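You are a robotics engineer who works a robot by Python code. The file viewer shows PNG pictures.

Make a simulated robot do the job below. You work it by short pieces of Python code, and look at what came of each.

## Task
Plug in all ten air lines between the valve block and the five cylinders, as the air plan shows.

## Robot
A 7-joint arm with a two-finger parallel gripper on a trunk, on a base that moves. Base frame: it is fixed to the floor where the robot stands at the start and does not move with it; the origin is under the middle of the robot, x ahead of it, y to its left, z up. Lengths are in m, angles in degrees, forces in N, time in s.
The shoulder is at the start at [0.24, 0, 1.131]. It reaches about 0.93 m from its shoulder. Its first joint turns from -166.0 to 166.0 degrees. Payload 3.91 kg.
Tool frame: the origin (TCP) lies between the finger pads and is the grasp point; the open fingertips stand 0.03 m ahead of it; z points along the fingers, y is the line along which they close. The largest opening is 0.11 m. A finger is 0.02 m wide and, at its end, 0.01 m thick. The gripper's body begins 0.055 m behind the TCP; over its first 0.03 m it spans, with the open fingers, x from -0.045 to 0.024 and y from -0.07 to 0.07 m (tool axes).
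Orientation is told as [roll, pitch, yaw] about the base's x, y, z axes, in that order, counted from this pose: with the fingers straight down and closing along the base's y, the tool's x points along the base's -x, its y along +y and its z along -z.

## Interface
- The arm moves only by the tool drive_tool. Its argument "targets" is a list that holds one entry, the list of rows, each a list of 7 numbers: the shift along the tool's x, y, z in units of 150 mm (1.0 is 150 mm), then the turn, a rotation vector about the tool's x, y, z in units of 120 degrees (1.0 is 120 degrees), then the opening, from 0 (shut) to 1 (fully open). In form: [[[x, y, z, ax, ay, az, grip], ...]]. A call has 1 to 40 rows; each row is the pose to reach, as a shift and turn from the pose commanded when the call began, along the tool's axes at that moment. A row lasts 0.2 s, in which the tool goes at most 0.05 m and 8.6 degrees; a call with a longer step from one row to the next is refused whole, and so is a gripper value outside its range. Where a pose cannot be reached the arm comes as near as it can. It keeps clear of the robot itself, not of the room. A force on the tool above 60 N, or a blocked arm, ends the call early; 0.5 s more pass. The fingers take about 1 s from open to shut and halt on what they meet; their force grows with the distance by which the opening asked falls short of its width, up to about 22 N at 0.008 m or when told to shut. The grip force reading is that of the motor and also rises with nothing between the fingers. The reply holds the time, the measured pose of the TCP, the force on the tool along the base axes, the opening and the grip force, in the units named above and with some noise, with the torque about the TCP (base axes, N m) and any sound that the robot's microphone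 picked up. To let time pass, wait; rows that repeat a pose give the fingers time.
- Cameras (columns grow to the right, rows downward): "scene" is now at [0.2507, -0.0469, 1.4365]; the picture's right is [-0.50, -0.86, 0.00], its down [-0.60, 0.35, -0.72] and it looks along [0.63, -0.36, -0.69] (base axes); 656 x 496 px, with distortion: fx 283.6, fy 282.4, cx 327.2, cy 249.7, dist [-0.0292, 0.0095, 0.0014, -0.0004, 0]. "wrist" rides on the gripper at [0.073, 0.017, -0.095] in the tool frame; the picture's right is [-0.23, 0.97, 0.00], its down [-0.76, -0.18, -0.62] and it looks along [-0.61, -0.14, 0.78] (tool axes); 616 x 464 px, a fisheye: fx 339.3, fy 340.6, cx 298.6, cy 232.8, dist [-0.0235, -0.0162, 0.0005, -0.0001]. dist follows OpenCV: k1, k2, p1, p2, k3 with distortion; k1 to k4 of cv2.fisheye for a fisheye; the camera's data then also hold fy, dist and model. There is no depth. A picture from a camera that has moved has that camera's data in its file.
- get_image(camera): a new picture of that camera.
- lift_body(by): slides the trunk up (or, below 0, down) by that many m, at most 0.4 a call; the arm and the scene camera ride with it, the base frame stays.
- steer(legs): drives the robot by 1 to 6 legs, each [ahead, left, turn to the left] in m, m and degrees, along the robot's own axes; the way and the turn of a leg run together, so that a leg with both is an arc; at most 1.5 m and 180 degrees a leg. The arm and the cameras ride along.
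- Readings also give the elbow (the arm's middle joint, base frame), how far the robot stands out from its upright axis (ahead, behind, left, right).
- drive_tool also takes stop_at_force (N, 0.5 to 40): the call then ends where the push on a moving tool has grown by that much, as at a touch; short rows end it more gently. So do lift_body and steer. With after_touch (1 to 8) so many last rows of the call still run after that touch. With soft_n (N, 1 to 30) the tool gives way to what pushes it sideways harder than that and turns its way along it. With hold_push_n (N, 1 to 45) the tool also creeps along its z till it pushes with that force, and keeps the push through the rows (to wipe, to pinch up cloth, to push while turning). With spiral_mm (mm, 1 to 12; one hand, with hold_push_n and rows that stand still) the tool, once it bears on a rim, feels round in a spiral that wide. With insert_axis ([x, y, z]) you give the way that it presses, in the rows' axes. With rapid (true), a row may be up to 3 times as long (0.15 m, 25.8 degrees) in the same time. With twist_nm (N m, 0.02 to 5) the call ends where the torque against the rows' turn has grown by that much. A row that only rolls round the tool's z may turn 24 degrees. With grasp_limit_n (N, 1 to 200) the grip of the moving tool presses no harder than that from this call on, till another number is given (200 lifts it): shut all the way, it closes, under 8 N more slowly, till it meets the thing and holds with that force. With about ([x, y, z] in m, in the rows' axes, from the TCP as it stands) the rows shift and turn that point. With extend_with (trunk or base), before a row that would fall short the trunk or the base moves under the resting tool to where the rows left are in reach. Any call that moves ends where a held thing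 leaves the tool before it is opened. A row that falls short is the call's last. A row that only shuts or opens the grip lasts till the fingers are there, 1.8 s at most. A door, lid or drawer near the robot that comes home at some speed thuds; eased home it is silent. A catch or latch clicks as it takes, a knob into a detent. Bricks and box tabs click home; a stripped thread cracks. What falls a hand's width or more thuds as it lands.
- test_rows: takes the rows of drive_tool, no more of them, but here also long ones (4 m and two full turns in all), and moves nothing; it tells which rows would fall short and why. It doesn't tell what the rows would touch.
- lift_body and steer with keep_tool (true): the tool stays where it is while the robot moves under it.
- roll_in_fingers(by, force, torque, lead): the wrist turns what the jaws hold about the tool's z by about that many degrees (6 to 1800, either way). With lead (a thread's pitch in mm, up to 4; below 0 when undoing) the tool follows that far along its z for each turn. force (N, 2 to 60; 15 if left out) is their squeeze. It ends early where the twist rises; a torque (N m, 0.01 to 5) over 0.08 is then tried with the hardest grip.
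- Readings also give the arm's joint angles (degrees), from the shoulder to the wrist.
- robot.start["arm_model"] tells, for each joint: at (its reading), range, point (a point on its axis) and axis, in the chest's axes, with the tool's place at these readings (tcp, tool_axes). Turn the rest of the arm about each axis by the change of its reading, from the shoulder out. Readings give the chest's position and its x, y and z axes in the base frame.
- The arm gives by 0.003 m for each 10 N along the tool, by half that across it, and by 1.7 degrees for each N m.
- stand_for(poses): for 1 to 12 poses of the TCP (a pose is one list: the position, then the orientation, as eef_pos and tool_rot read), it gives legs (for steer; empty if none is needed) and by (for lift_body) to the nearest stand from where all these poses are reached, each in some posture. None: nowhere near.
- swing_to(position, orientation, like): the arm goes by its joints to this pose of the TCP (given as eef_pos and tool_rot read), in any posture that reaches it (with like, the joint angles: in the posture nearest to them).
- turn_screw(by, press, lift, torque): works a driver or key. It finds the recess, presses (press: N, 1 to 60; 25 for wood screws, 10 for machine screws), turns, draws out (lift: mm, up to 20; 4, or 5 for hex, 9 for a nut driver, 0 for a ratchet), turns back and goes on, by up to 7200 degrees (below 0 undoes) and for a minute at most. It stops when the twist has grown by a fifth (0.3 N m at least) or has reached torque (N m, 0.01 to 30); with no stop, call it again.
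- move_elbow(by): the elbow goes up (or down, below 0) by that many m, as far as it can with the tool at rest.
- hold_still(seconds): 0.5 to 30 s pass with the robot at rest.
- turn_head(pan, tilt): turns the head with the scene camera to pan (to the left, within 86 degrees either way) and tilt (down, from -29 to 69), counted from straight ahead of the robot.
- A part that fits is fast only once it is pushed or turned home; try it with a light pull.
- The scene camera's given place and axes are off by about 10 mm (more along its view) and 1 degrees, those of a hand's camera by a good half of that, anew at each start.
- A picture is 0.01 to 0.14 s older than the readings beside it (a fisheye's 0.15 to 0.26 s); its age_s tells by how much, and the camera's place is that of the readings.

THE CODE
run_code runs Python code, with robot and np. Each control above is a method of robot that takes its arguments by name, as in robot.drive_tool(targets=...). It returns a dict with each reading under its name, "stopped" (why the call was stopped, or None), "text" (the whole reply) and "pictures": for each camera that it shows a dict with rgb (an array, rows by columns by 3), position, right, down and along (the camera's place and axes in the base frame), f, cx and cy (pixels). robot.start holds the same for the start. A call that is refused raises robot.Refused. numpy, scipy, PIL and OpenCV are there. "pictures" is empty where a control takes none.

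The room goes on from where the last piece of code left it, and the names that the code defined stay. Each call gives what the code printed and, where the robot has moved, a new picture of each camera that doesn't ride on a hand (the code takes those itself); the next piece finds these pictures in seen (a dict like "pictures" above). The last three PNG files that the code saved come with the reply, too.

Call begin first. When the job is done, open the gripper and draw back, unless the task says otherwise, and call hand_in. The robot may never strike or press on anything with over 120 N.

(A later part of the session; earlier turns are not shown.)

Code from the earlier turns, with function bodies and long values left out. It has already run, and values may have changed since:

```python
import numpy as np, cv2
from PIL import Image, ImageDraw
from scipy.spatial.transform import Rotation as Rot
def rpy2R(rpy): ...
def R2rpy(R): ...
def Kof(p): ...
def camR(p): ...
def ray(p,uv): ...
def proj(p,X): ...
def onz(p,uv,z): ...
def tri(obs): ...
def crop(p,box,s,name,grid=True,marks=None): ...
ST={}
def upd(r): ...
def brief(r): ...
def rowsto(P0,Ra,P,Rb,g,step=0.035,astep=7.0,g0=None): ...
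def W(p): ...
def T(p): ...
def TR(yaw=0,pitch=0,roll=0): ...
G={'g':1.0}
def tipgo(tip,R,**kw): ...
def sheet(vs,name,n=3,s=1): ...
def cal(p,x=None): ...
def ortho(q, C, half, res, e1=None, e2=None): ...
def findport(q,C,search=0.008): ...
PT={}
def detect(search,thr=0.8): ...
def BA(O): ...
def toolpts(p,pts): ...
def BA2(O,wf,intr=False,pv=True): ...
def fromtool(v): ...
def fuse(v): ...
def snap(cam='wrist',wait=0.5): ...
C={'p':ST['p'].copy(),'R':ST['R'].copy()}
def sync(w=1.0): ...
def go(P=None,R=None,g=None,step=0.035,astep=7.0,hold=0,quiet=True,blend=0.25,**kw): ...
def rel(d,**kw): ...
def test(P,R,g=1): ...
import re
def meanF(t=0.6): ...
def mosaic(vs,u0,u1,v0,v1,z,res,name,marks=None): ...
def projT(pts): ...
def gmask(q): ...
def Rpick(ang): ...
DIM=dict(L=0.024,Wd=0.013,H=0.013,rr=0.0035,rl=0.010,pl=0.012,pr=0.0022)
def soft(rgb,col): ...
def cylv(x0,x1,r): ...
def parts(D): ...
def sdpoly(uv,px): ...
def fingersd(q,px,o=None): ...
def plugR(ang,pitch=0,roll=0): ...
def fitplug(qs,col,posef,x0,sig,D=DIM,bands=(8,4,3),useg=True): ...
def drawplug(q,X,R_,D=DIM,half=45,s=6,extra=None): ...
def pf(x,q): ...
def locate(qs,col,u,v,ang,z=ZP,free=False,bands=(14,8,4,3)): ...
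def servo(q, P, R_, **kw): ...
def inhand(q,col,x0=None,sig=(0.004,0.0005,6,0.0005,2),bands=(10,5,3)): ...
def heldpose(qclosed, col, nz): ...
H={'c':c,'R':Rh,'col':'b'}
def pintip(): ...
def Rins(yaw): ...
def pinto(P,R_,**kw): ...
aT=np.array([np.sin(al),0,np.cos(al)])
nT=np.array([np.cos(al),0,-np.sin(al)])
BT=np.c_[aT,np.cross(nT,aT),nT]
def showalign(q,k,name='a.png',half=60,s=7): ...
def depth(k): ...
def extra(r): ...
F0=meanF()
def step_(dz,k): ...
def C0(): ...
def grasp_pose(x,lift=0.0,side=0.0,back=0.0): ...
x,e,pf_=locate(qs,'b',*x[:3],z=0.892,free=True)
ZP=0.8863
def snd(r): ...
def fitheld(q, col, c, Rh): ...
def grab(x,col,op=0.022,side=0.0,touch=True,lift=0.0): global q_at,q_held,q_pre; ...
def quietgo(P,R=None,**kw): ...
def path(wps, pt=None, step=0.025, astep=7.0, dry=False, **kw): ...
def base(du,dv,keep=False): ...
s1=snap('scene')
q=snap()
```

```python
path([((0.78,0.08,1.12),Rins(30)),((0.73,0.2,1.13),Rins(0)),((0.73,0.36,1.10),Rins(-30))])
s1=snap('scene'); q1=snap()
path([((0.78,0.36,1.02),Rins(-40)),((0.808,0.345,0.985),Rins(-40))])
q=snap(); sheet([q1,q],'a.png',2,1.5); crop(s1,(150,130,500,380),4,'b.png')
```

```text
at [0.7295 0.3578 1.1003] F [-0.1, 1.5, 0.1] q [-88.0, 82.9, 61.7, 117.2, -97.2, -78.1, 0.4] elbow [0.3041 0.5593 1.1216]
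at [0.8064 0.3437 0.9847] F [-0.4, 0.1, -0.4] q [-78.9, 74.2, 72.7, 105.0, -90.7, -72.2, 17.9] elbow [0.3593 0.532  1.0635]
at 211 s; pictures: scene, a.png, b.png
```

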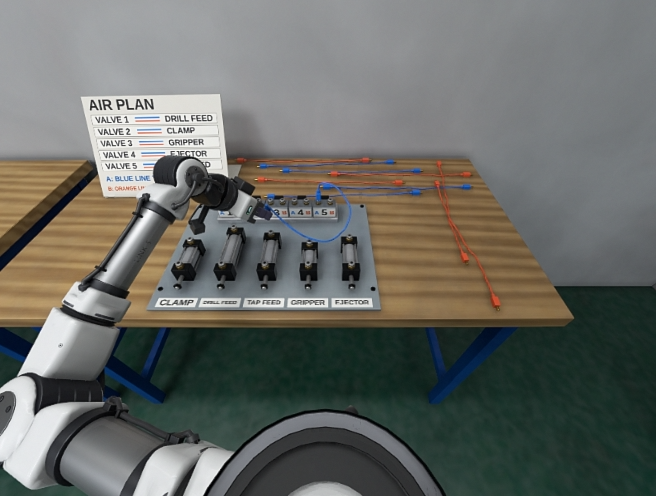

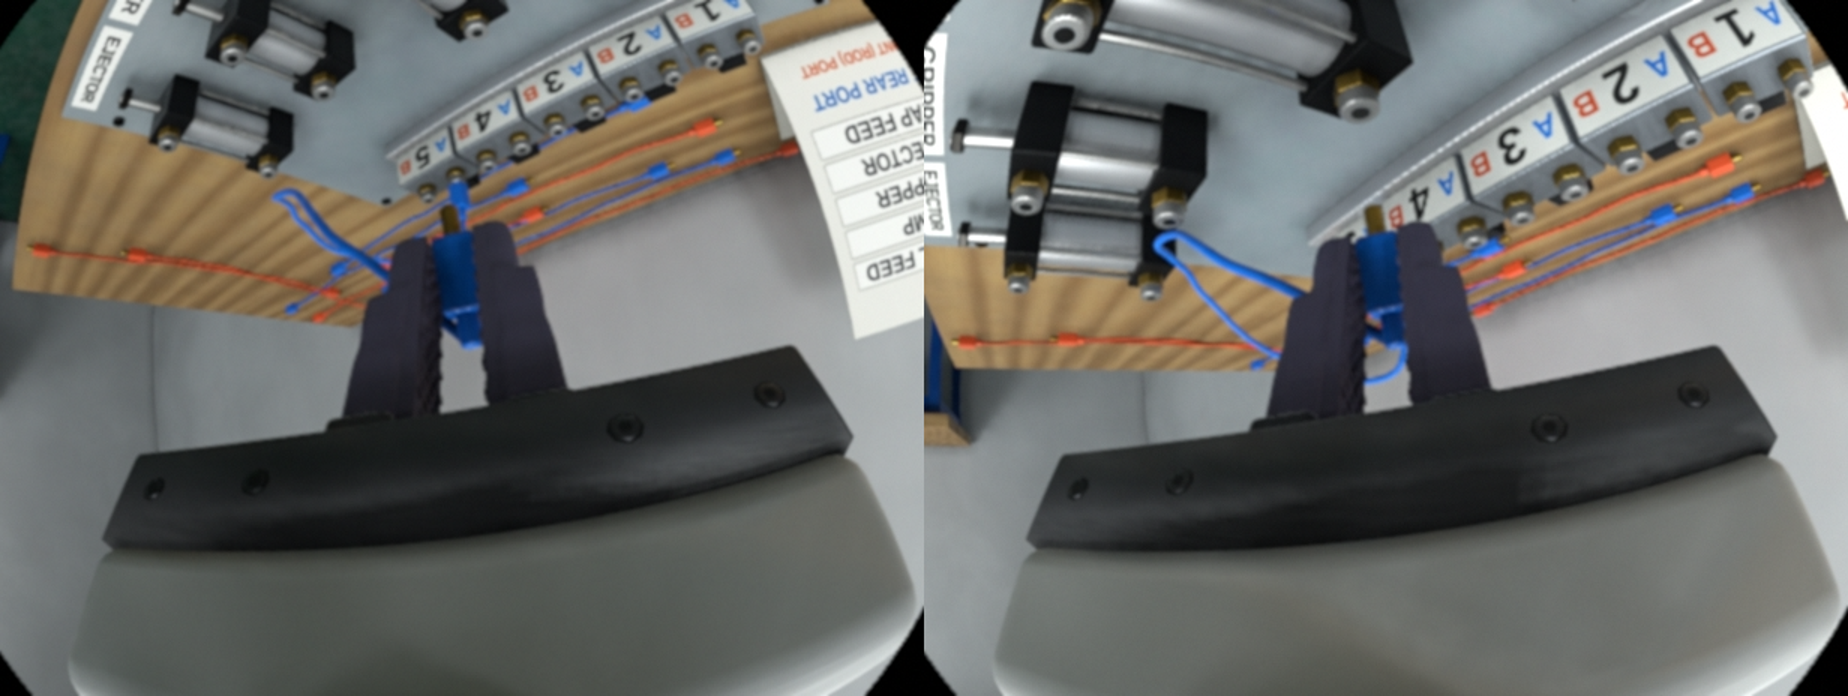

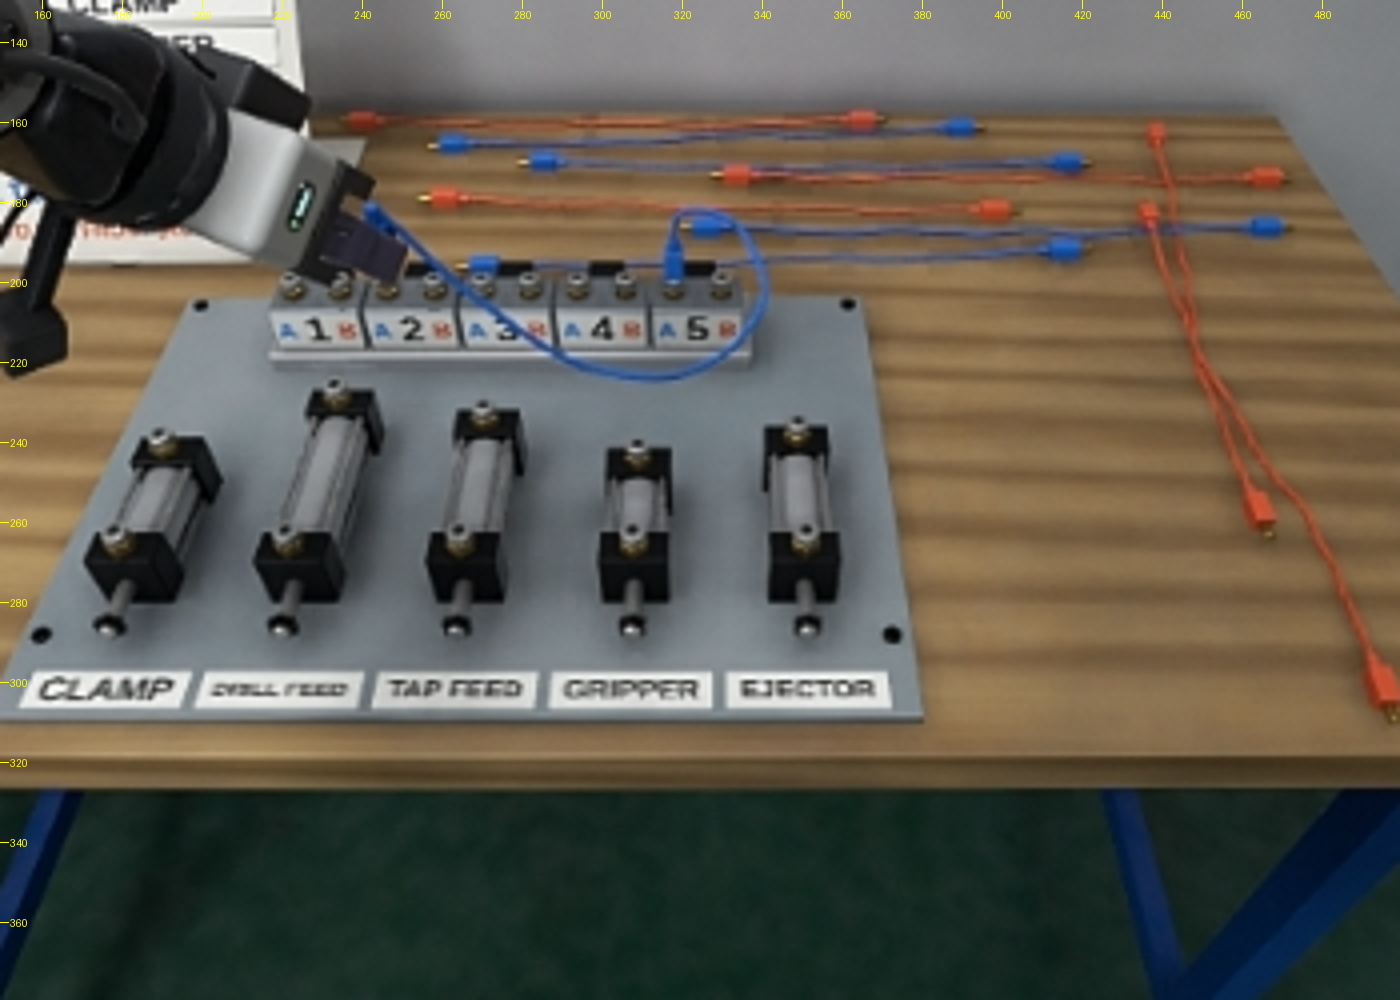

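```python
BIAS={'n':0.0}
def align(k,yaw,hs=(0.022,0.004)):
    R_=Rins(yaw) if np.isscalar(yaw) else yaw; ims=[]; Pp=W(PT[k]); offs=[]
    for i,h in enumerate(hs):
        q=snap(); uv,sc,X=findport(q,Pp,0.006 if i==0 else 0.004)
        ok=X is not None and sc>0.8
        tgt=X if ok else Pp+(offs[-1] if offs else 0)
        if ok: offs.append(X-Pp)
        print('port seen',ok,round(float(sc),2),None if X is None else (T(X-Pp)*1000).round(1))
        servo(q,tgt+[0,0,h]+R_@nT*BIAS['n']-R_@pintip(),R_,step=0.01)
    q=snap(); tipw=q['tp']+q['tR']@pintip(); uv,sc,X=findport(q,Pp,0.004)
    print('final: pin-map',(T(tipw-Pp)*1000).round(1),'port',round(float(sc),2),None if X is None else (T(X-Pp)*1000).round(1))
    return q
def portcrop(q,k=None):
    mk=None
    if k: mk=[proj(q,W(PT[k])+0.0065*np.array([np.cos(t),np.sin(t),0])) for t in np.linspace(0,6.28,8,endpoint=False)]
    return np.array(crop(q,(240,85,360,245),4,None,grid=False,marks=mk))
def press(k,verbose=True):
    global F0
    F0=meanF(0.8); heard=[]; lat=np.zeros(3); d0=depth(k); cmd=0; Fs=[]
    for i in range(30):
        d=depth(k); dz=0.002 if d0+cmd*1000<-2.5 else 0.0015
        mv=np.zeros(3)
        if Fs and np.hypot(*Fs[-1][:2])>1.5:
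            mv[:2]=Fs[-1][:2]*0.00018; n=np.linalg.norm(mv)
            if n>0.0007: mv*=0.0007/n
        lat+=mv; cmd+=dz
        r=quietgo(C['p']+W(mv)-[0,0,dz]); heard+=snd(r)
        F=T(meanF(0.5)-F0); heard+=snd(ST['r']); Fs.append(F); d=depth(k)
        if verbose: print('  cmd %.1f depth %.1f F %s %s'%(d0+cmd*1000,d,F.round(1),heard))
        if d<1.5 and F[2]>5.5: print('ON THE RIM'); return 'rim'
        if heard and F[2]>14.5: break
        if F[2]>22 or np.hypot(*F[:2])>12: print('NO SNAP at',F,d); return 'stuck'
    else: return 'nothing'
    R_=C['R']; print('seated depth %.1f'%d,heard,'side shift n,y mm',round(W(lat)@R_@nT*1000,1),round(W(lat)@R_[:,1]*1000,1),'rest F n,y',round(W(F)@R_@nT,1),round(W(F)@R_[:,1],1))
    return pulltest(k,F,d)
def pulltest(k,F,d):
    quietgo(C['p']+[0,0,max(0,F[2])/2000]); 
    for i in range(6):
        F=T(meanF(0.5)-F0)
        if F[2]<-3.5: break
        quietgo(C['p']+[0,0,0.001])
    d2=depth(k); print('pull',F.round(1),'depth %.1f'%d2,snd(ST['r']))
    ok=F[2]<-3.5 and d2>d-2.0
    quietgo(C['p']+W((F[0]*0.0002,F[1]*0.0002,F[2]/2000)))
    return 'ok' if ok else 'loose'
q=align('taR',-40); i1=portcrop(q,'taR')
res=press('taR'); print(res)
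i2=portcrop(snap()); Image.fromarray(np.hstack([i1,i2])).save('a.png')
```

```text
port seen True 0.94 [-0.2 -0.1  0. ]
port seen True 0.93 [-0.4  0.6  0. ]
final: pin-map [-0.1  1.   4.1] port 0.86 [ 0.6 -0.7  0. ]
  cmd -2.0 depth -3.4 F [ 0.2  0.4 -0. ] []
  cmd -0.5 depth -0.5 F [-0.2  0.1 -0.1] []
  cmd 1.0 depth 0.1 F [ 0.2 -0.6  0.9] []
  cmd 2.5 depth 0.1 F [ 0.5 -0.5  2.6] []
  cmd 4.0 depth 0.1 F [ 0.4 -0.5  6.4] []
ON THE RIM
rim
at 220 s; pictures: scene, a.png
```

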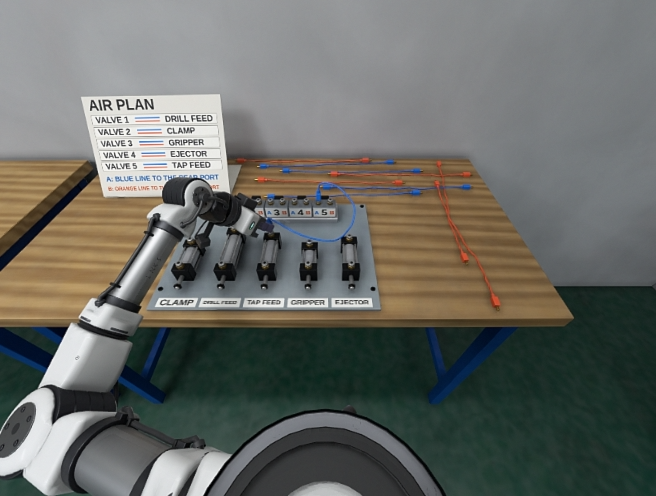

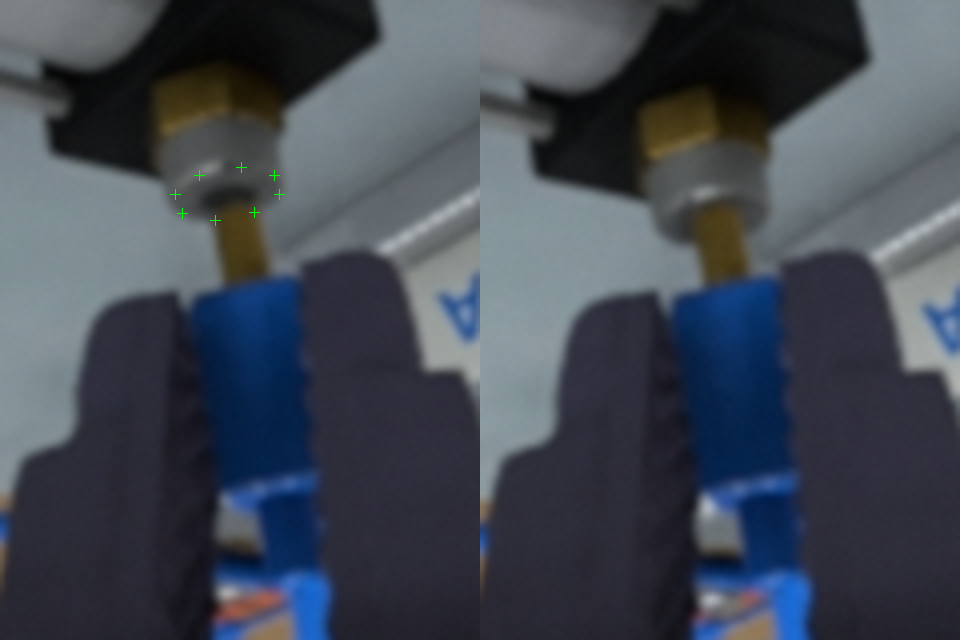

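```python
def shift(dn,dy=0,up=0.006):
    quietgo(C['p']+[0,0,up]); n=C['R']@nT; n[2]=0
    quietgo(C['p']+n*dn+C['R'][:,1]*dy)
shift(-0.0015)
res=press('taR'); print(res)
i2=portcrop(snap()); Image.fromarray(np.hstack([i1,i2])).save('a.png')
```

```text
cmd -1.4 depth -1.2 F [-0.  -0.  -0.2] []
  cmd 0.1 depth -0.7 F [-0.2  0.2 -0.4] []
  cmd 1.6 depth 1.1 F [ 0.8 -0.8  2.1] []
  cmd 3.1 depth 2.7 F [ 0.8 -2.9  3.8] []
  cmd 4.6 depth 2.9 F [ 0.6 -1.2  4.3] []
  cmd 6.1 depth 3.0 F [ 3.2 -1.2  4.4] []
  cmd 7.6 depth 4.5 F [1.  0.2 6.9] []
  cmd 9.1 depth 5.0 F [ 1.4 -1.1  8.5] []
  cmd 10.6 depth 6.6 F [ 1.5 -1.7  9.7] []
  cmd 12.1 depth 6.9 F [-0.9 -1.5 11.9] []
  cmd 13.6 depth 9.6 F [-1.5 -0.7  9.2] ['snap']
  cmd 15.1 depth 9.8 F [-1.2  0.5 12.4] ['snap']
  cmd 16.6 depth 9.7 F [-0.4  0.4 16.1] ['snap']
seated depth 9.7 ['snap'] side shift n,y mm -1.7 -0.7 rest F n,y 0.6 0.1
pull [-2.9  2.1 -4.7] depth 10.6 []
ok
at 238 s; pictures: scene, a.png
```

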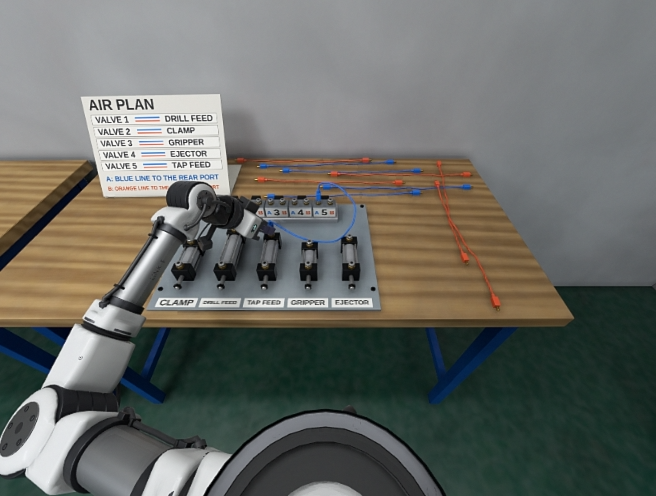

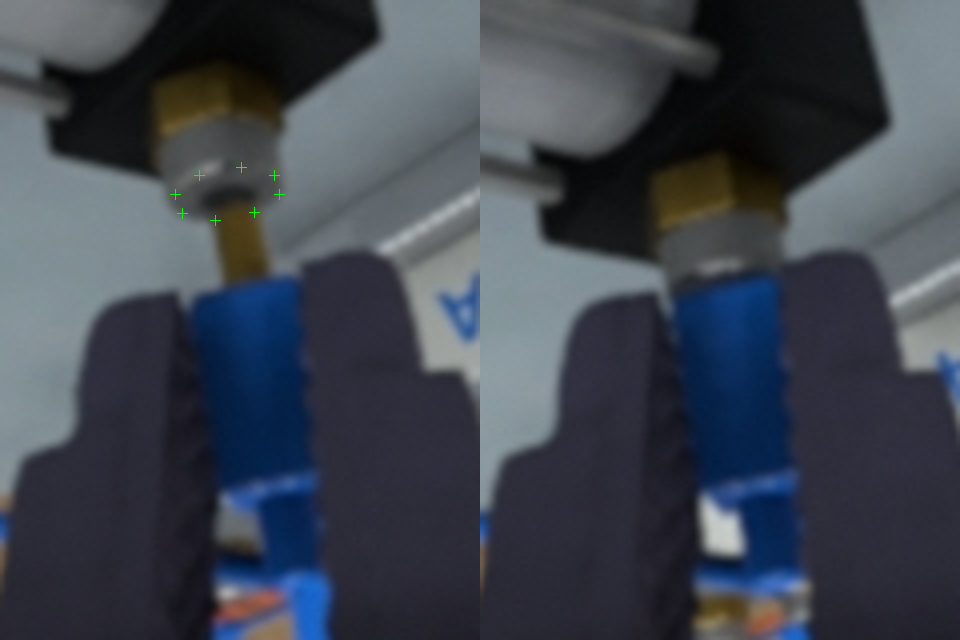

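```python
def release(op=0.019,up=0.10):
    r=quietgo(g=op/0.11,P=C['p'],hold=2); s=snd(r)
    n=C['R']@nT
    r=quietgo(C['p']+n*0.025+[0,0,0.008],step=0.006,stop_at_force=6); s+=snd(r)
    if r['stopped']: print('retreat stopped',brief(r))
    r=quietgo(C['p']+n*0.02+[0,0,0.03],step=0.012); s+=snd(r)
    q=snap()
    if up: r=quietgo(C['p']+[0,0,up],step=0.025); s+=snd(r)
    if s: print('HEARD',s)
    return q
qa=release()
go(g=1)
tipgo((0.86,0.26,1.10),TR(0,0)); qb=snap()
tipgo((0.80,0.5,1.15),TR(0,0)); s1=snap('scene')
sheet([qa,qb],'a.png',2,1.5); crop(s1,(150,130,500,340),4,'b.png')
```

```text
at 250 s; pictures: scene, a.png, b.png
```

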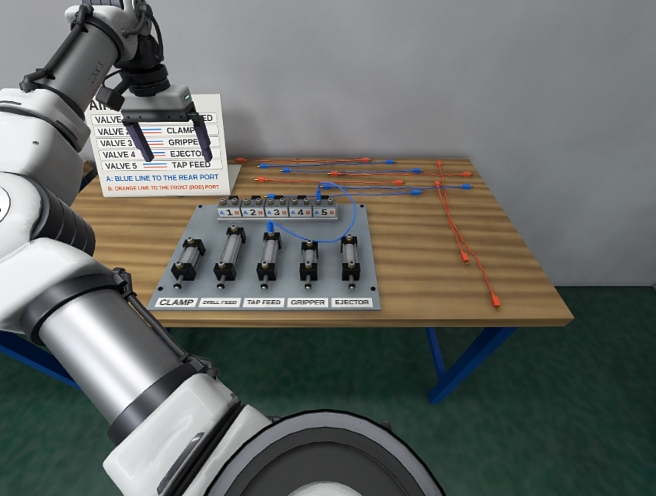

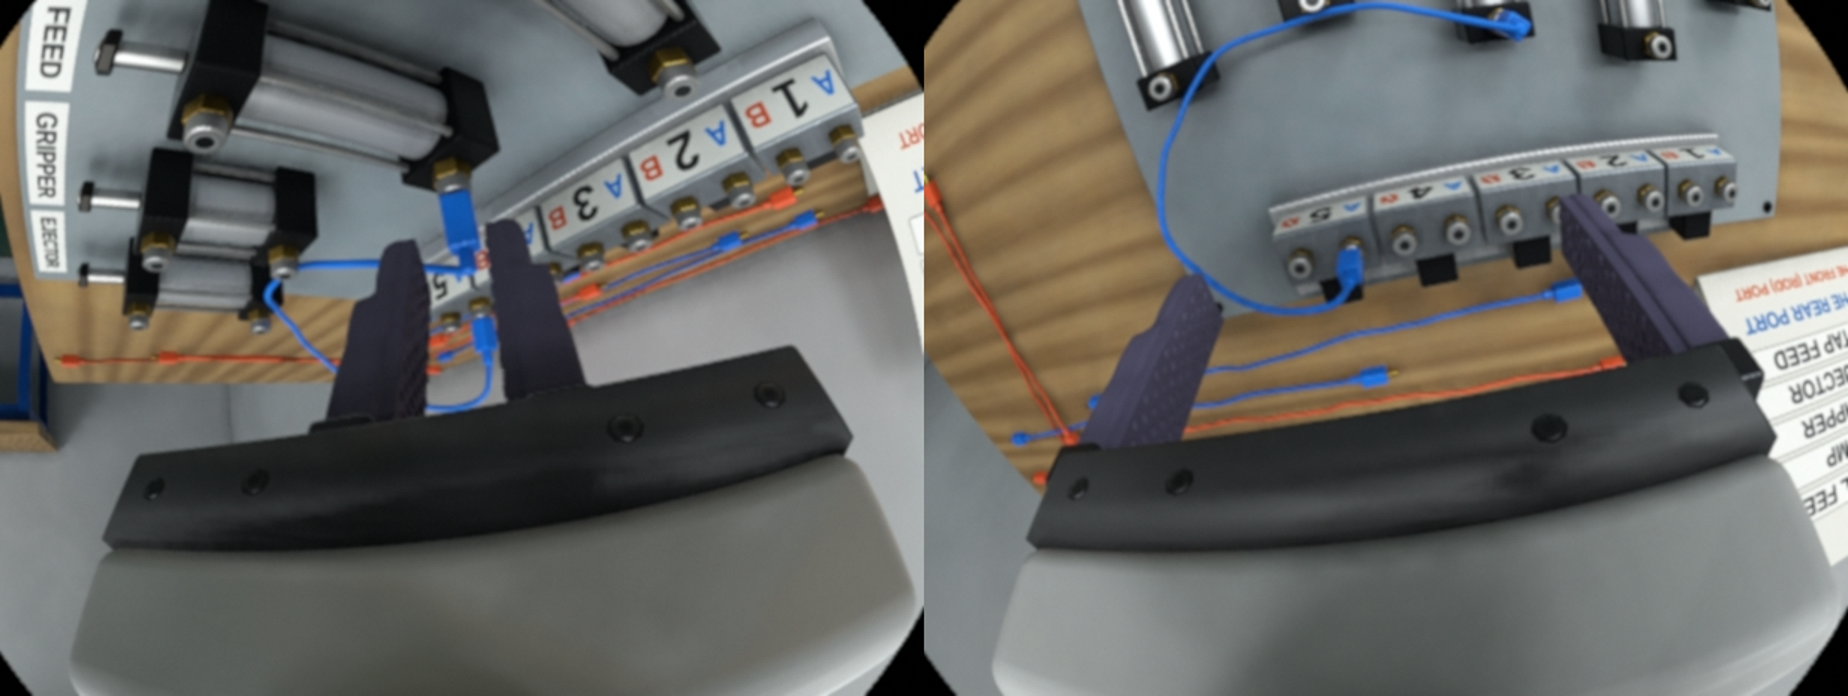

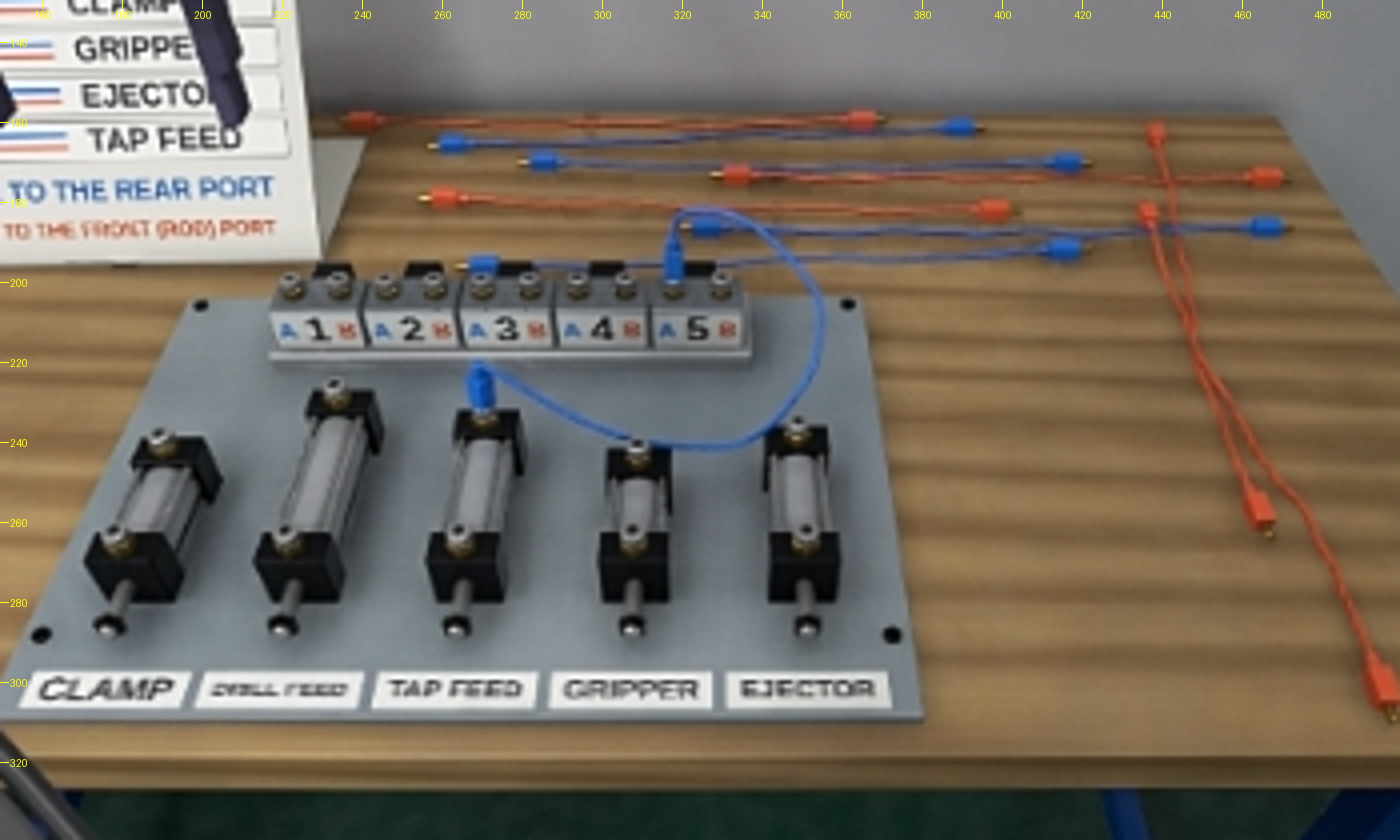

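```python
def basexy(): b=ST['r']['robot x, y, heading']; return T((b[0],b[1],0))[:2]
def baseto(u,v,keep=False):
    b=basexy(); return base(u-b[0],v-b[1],keep)
TIPV=np.array([0,0,0.03])
path([((0.80,0.2,1.15),TR(0,0))],pt=TIPV)
baseto(0.2,0.1)
path([((1.0,-0.05,1.10),TR(-45,0)),((1.11,-0.17,1.0),TR(-90,-10)),((1.11,-0.17,0.96),TR(-90,-15))],pt=TIPV); qb=snap()
x=np.array([1.11,-0.176,-4,ZP,0,0]); P,R_=grasp_pose(x,lift=0.06)
path([((1.11,-0.17,1.02),TR(-135,10)),(T(P+R_@TIPV),R_)],pt=TIPV); go(g=0.4,hold=2); qd=snap()
qs=[qb,qd]
x,e,pf_=locate(qs,'o',*x[:3],z=ZP,free=True); print(x,e)
Image.fromarray(np.hstack([drawplug(q,*pf_(x,q),half=55,s=6) for q in qs])).save('a.png')
```

```text
at [0.7997 0.2015 1.151 ] F [0.5, 0.3, -0.5] q [-44.4, 110.0, 76.9, 82.3, -108.7, -105.1, -42.6] elbow [0.5237 0.4106 1.2827]
base [0.2054 0.1028] -24.7 dt 2.0 tool [0.983  0.1022 1.1795] None  [-44.4, 110.0, 76.9, 82.3, -108.7, -105.0, -42.5]
at [ 1.1094 -0.1685  0.9606] F [-0.8, 1.3, 0.1] q [-2.5, 88.3, 78.9, 40.4, -92.1, -86.8, 52.5] elbow [0.804  0.078  1.1547]
at [ 1.1168 -0.1771  0.9488] F [-0.2, 0.2, -0.2] q [-14.6, 95.6, 105.0, 88.6, -43.7, -64.3, 91.9] elbow [0.7991 0.1574 1.1872]
[ 1.1077 -0.1742 -5.9659  0.8873 -4.7646 -2.1546] 0.17697134957079197
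at 266 s; pictures: scene, a.png
```

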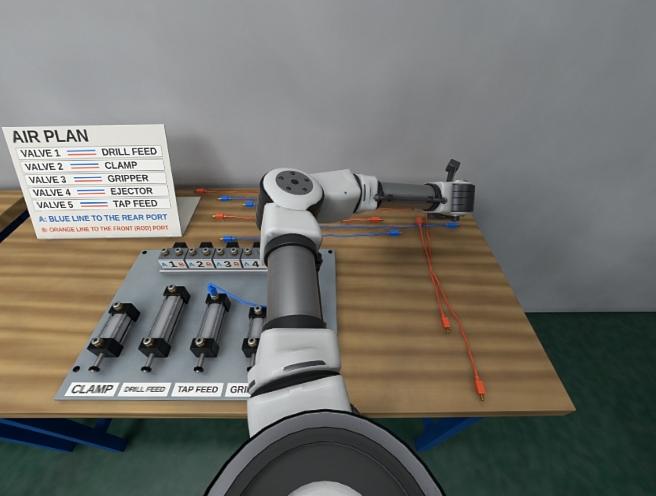

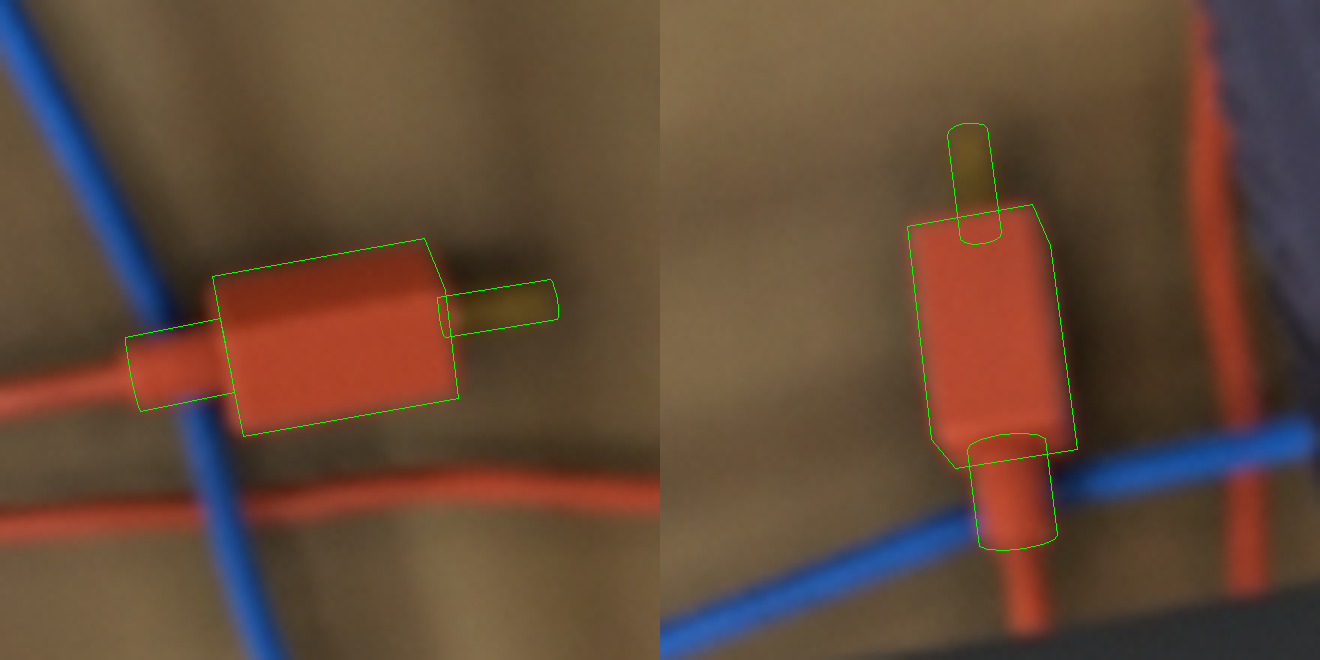

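```python
x[5]=0
grab(x,'o',op=0.02)
path([((1.07,-0.15,1.0),C['R']),((1.02,-0.08,1.06),TR(-150,0))])
s1=snap('scene'); crop(s1,(250,150,600,420),4,'b.png')
```

```text
refit [ 1.1087 -0.1742 -6.8403] 0.169 shift mm [ 1. -0.]
touch True above planned mm -1.5
opening 0.0118 held a,n mm 1.2 1.1 fit 0.1 0.166
at [ 1.022  -0.0814  1.0596] F [0.4, 0.1, 0.6] q [-19.8, 104.3, 85.2, 73.5, -102.6, -98.6, 94.8] elbow [0.7852 0.1872 1.2496]
at 279 s; pictures: scene, a.png, b.png
```

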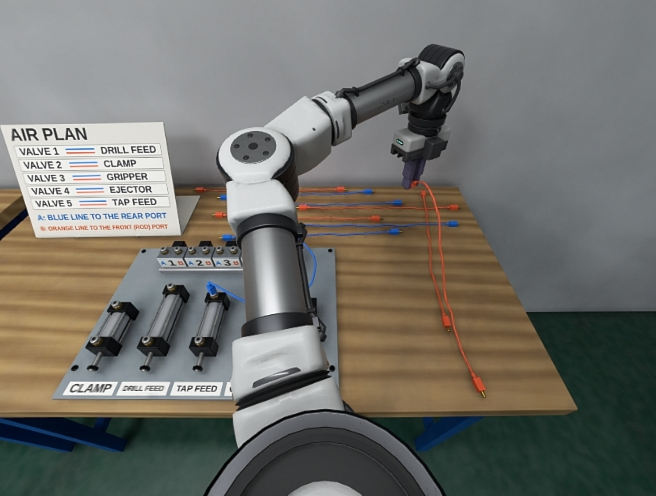

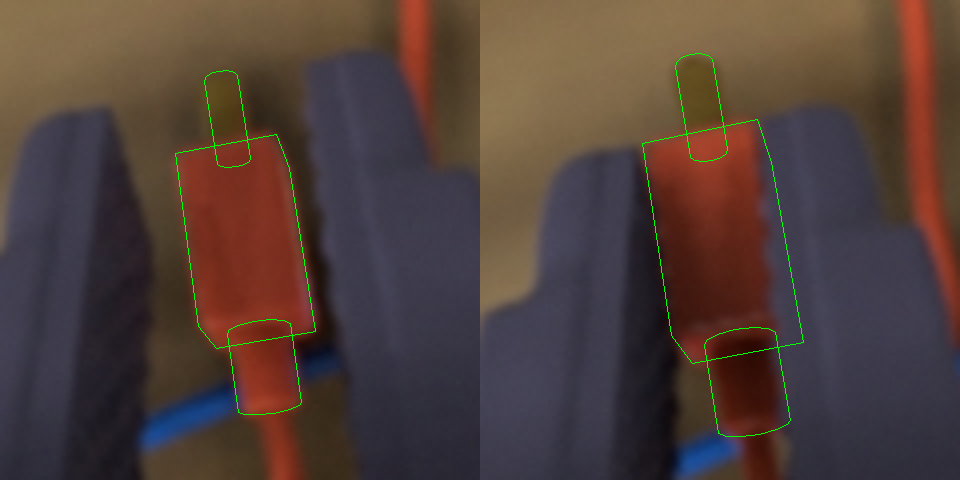

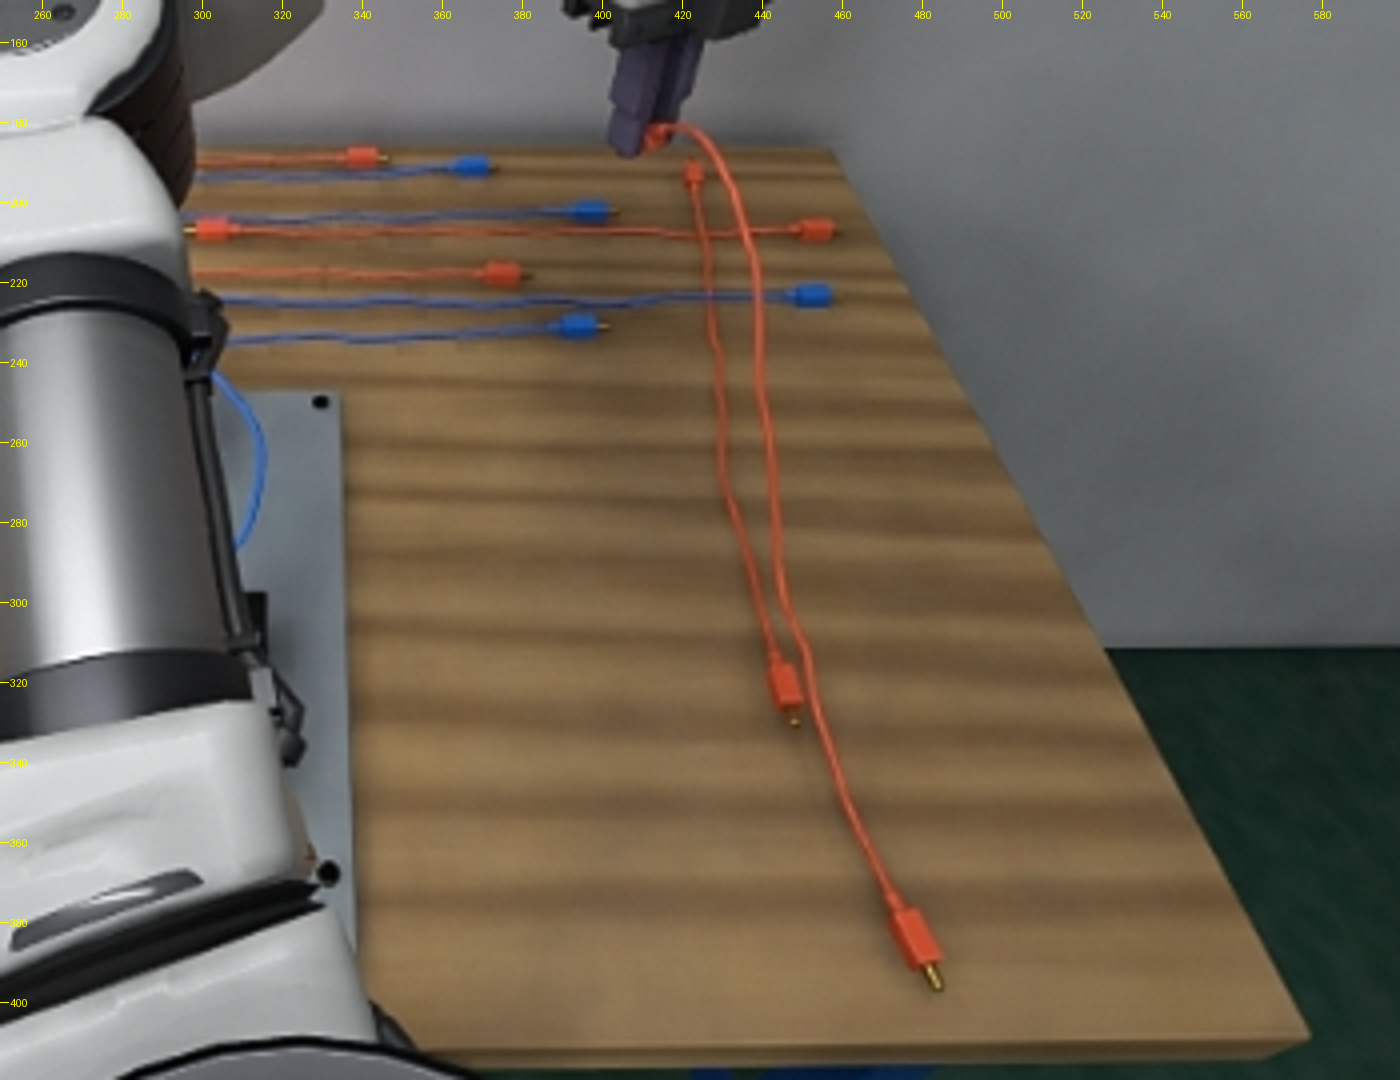

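```python
path([((0.95,0.0,1.08),Rins(-90)),((0.90,0.12,1.07),Rins(-30)),((0.90,0.19,1.04),Rins(0)),((0.905,0.1926,0.985),Rins(0))])
q=snap(); s1=snap('scene'); sheet([q],'a.png',1,2); crop(s1,(180,150,530,420),4,'b.png')
```

```text
at [0.9048 0.1922 0.9846] F [-0.2, 0.0, -0.1] q [-85.8, 103.1, 89.6, 138.1, -63.2, -58.9, -64.7] elbow [0.5048 0.4492 1.2374]
at 286 s; pictures: scene, a.png, b.png
```

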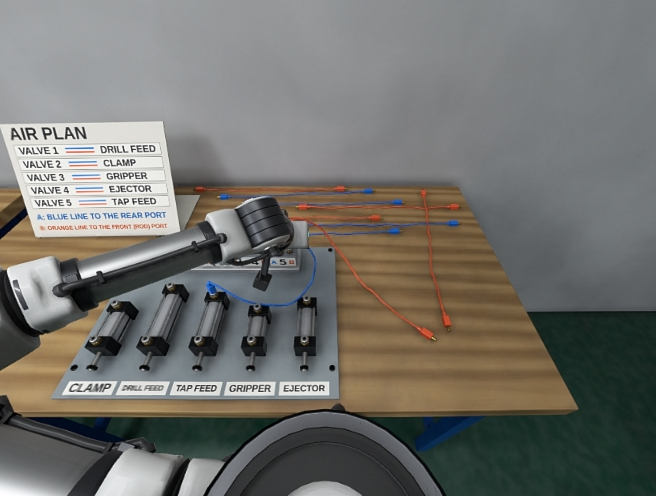

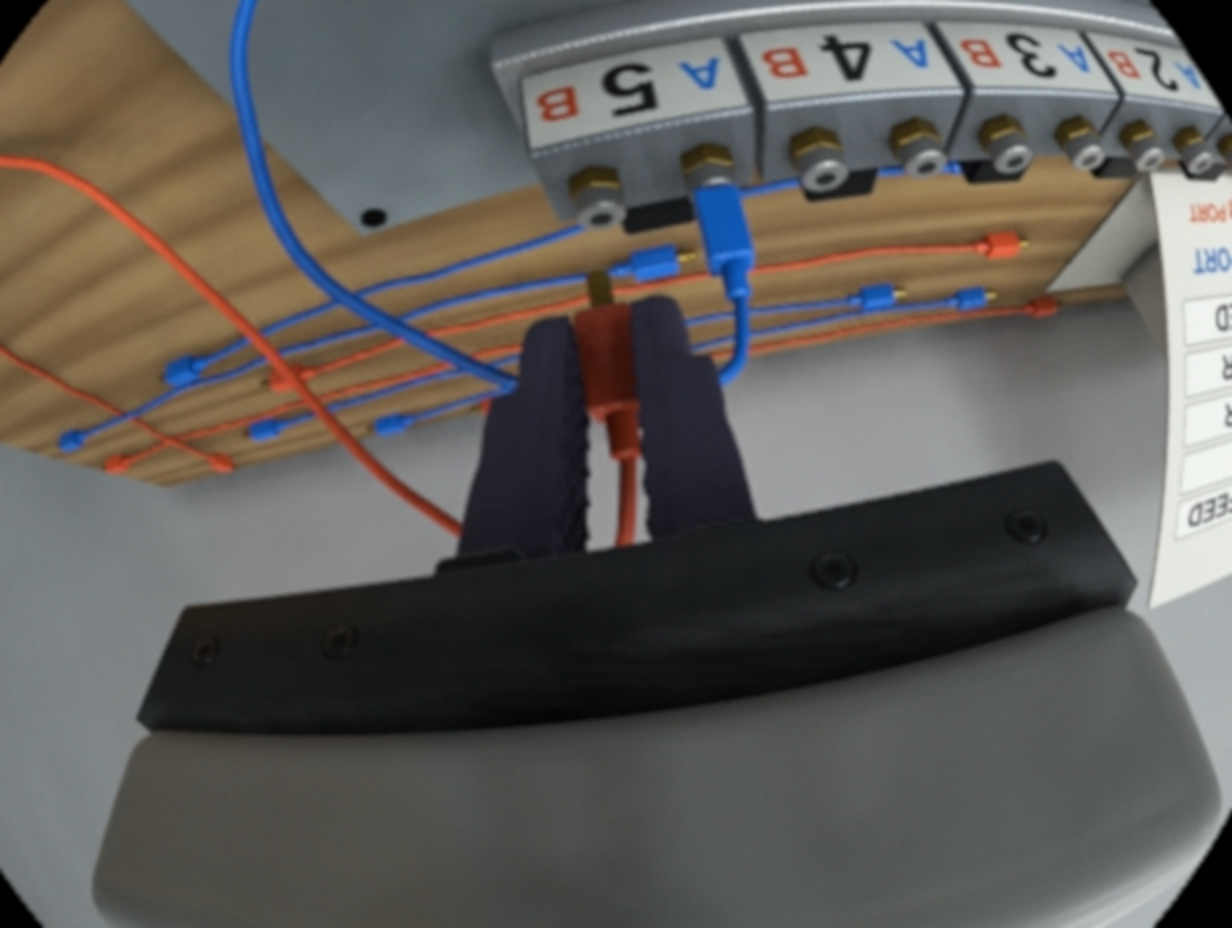

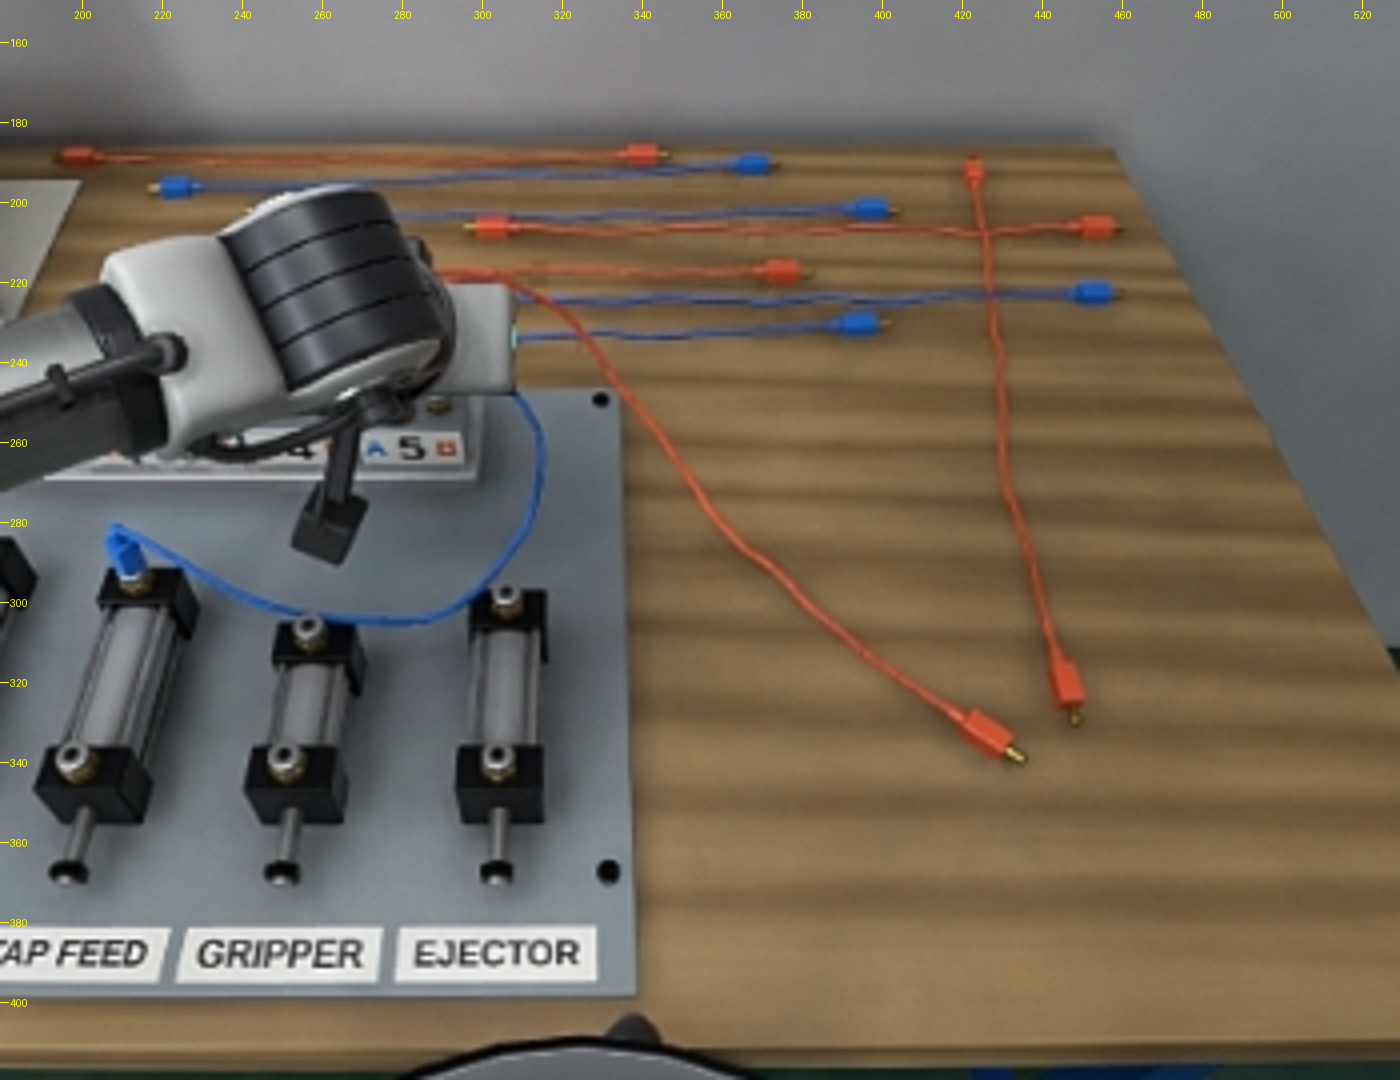

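```python
def insert(k,yaw,hs=(0.022,0.004),verbose=False,name='a.png'):
    q=align(k,yaw,hs); ims=[portcrop(q,k)]; cur=np.zeros(2); res=None
    for off in [(0,0),(-0.0017,0),(0.0017,0),(-0.0034,0),(0.0034,0)]:
        if res is not None:
            d=np.array(off)-cur; shift(d[0],d[1]); cur=np.array(off); print('retry at',off)
        res=press(k,verbose)
        if res!='rim': break
        if len(ims)<2: ims.append(portcrop(snap(),k))
    ims.append(portcrop(snap())); Image.fromarray(np.hstack(ims)).save(name)
    print(k,res); return res
path([((0.905,0.1926,0.963),Rins(0)),((0.925,0.1926,0.963),Rins(0))],step=0.01)
res=insert('5B',0,hs=(0.008,0.004),verbose=True)
```

```text
at [0.9241 0.1931 0.9627] F [-0.4, -0.3, -0.5] q [-82.7, 101.2, 93.2, 134.8, -59.6, -58.2, -64.9] elbow [0.5242 0.449  1.2223]
port seen True 0.93 [-1.8  0.1  0. ]
port seen True 0.91 [-1.2  1.1  0. ]
final: pin-map [-1.1  0.2  5. ] port 0.88 [0.3 0.3 0. ]
  cmd -3.8 depth -1.2 F [ 0.1 -0.   0.2] []
  cmd -1.8 depth 0.5 F [0.3 0.3 0.4] []
  cmd -0.3 depth 0.6 F [0.2 0.2 2.9] []
  cmd 1.2 depth 2.4 F [0.9 0.  5.4] []
  cmd 2.7 depth 2.4 F [ 3.2 -0.1  3.1] []
  cmd 4.2 depth 3.4 F [ 3.2 -0.2  5.2] []
  cmd 5.7 depth 4.0 F [ 0.9 -0.1  4.8] []
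  cmd 7.2 depth 6.1 F [ 0.6 -0.1  6.4] []
  cmd 8.7 depth 6.4 F [ 0.2 -0.1  8.6] []
  cmd 10.2 depth 7.0 F [ 1.   0.3 11.5] []
  cmd 11.7 depth 9.6 F [ 1.   0.2 10.8] []
  cmd 13.2 depth 10.9 F [0.7 0.1 9.3] ['snap']
  cmd 14.7 depth 10.9 F [ 1.   0.5 11.4] ['snap']
  cmd 16.2 depth 10.9 F [ 1.   0.4 13.2] ['snap']
  cmd 17.7 depth 11.0 F [ 0.5  1.  17.9] ['snap']
seated depth 11.0 ['snap'] side shift n,y mm -1.2 -0.1 rest F n,y -0.6 0.9
pull [ 1.5 -0.3 -5.5] depth 11.0 []
5B ok
at 309 s; pictures: scene, a.png
```

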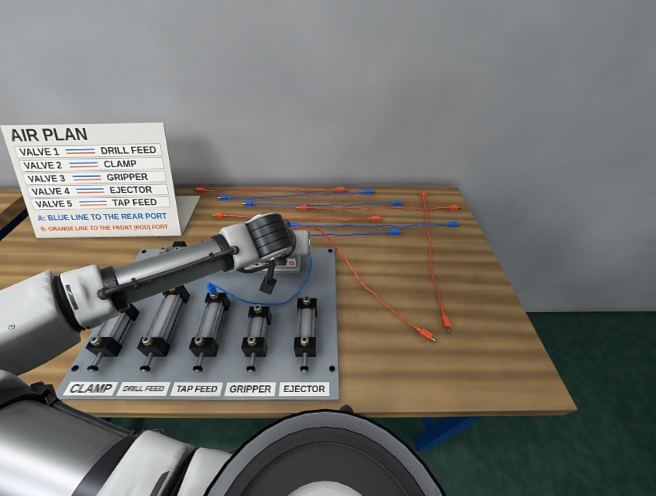

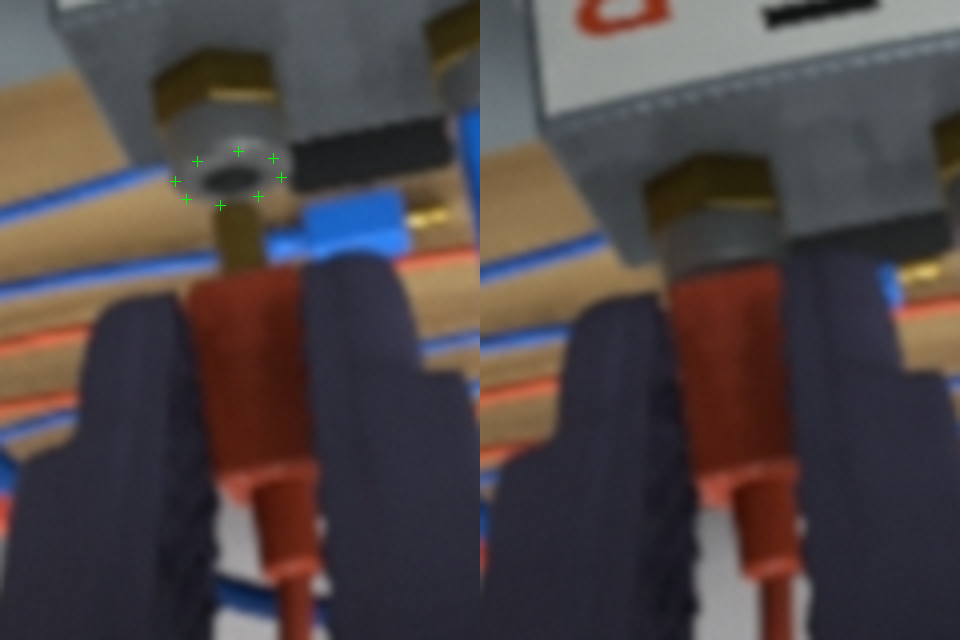

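```python
def align(k,yaw,hs=(0.022,0.004)):
    R_=Rins(yaw) if np.isscalar(yaw) else yaw; Pp=W(PT[k]); n=R_@nT; y=R_[:,1]
    for i,h in enumerate(hs):
        q=snap(); uv,sc,X=findport(q,Pp,0.006 if i==0 else 0.004)
        ok=X is not None and sc>0.8; off=np.zeros(3)
        if ok:
            v=Pp-q['position']; v[2]=0; v/=np.linalg.norm(v); d=X-Pp; off=d-0.75*(d@v)*v
        print('port seen',ok,round(float(sc),2),None if X is None else (T(X-Pp)*1000).round(1))
        servo(q,Pp+off+[0,0,h]+n*BIAS['n']-R_@pintip(),R_,step=0.01)
    q=snap(); tipw=q['tp']+q['tR']@pintip(); uv,sc,X=findport(q,Pp,0.004)
    print('final: pin-map n,y,z',np.round([(tipw-Pp)@n*1000,(tipw-Pp)@y*1000,(tipw-Pp)[2]*1000],1),'port n,y',round(float(sc),2),None if X is None else np.round([(X-Pp)@n*1000,(X-Pp)@y*1000],1))
    return q
qa=release(op=0.018)
go(g=1)
path([((0.85,0.1,1.12),TR(10,0)),((0.76,-0.10,1.0),TR(0,0))],pt=TIPV); qb=snap()
sheet([qa,qb],'a.png',2,1.5)
mosaic([qb],0.68,0.9,-0.25,0.02,0.887,0.0003,'b.png')
```

```text
at [ 0.7605 -0.1013  1.0015] F [-0.1, -0.5, 0.8] q [-32.7, 105.0, 84.0, 126.4, -105.9, -85.9, -94.2] elbow [0.7532 0.2586 1.2521]
at 320 s; pictures: scene, a.png, b.png
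```

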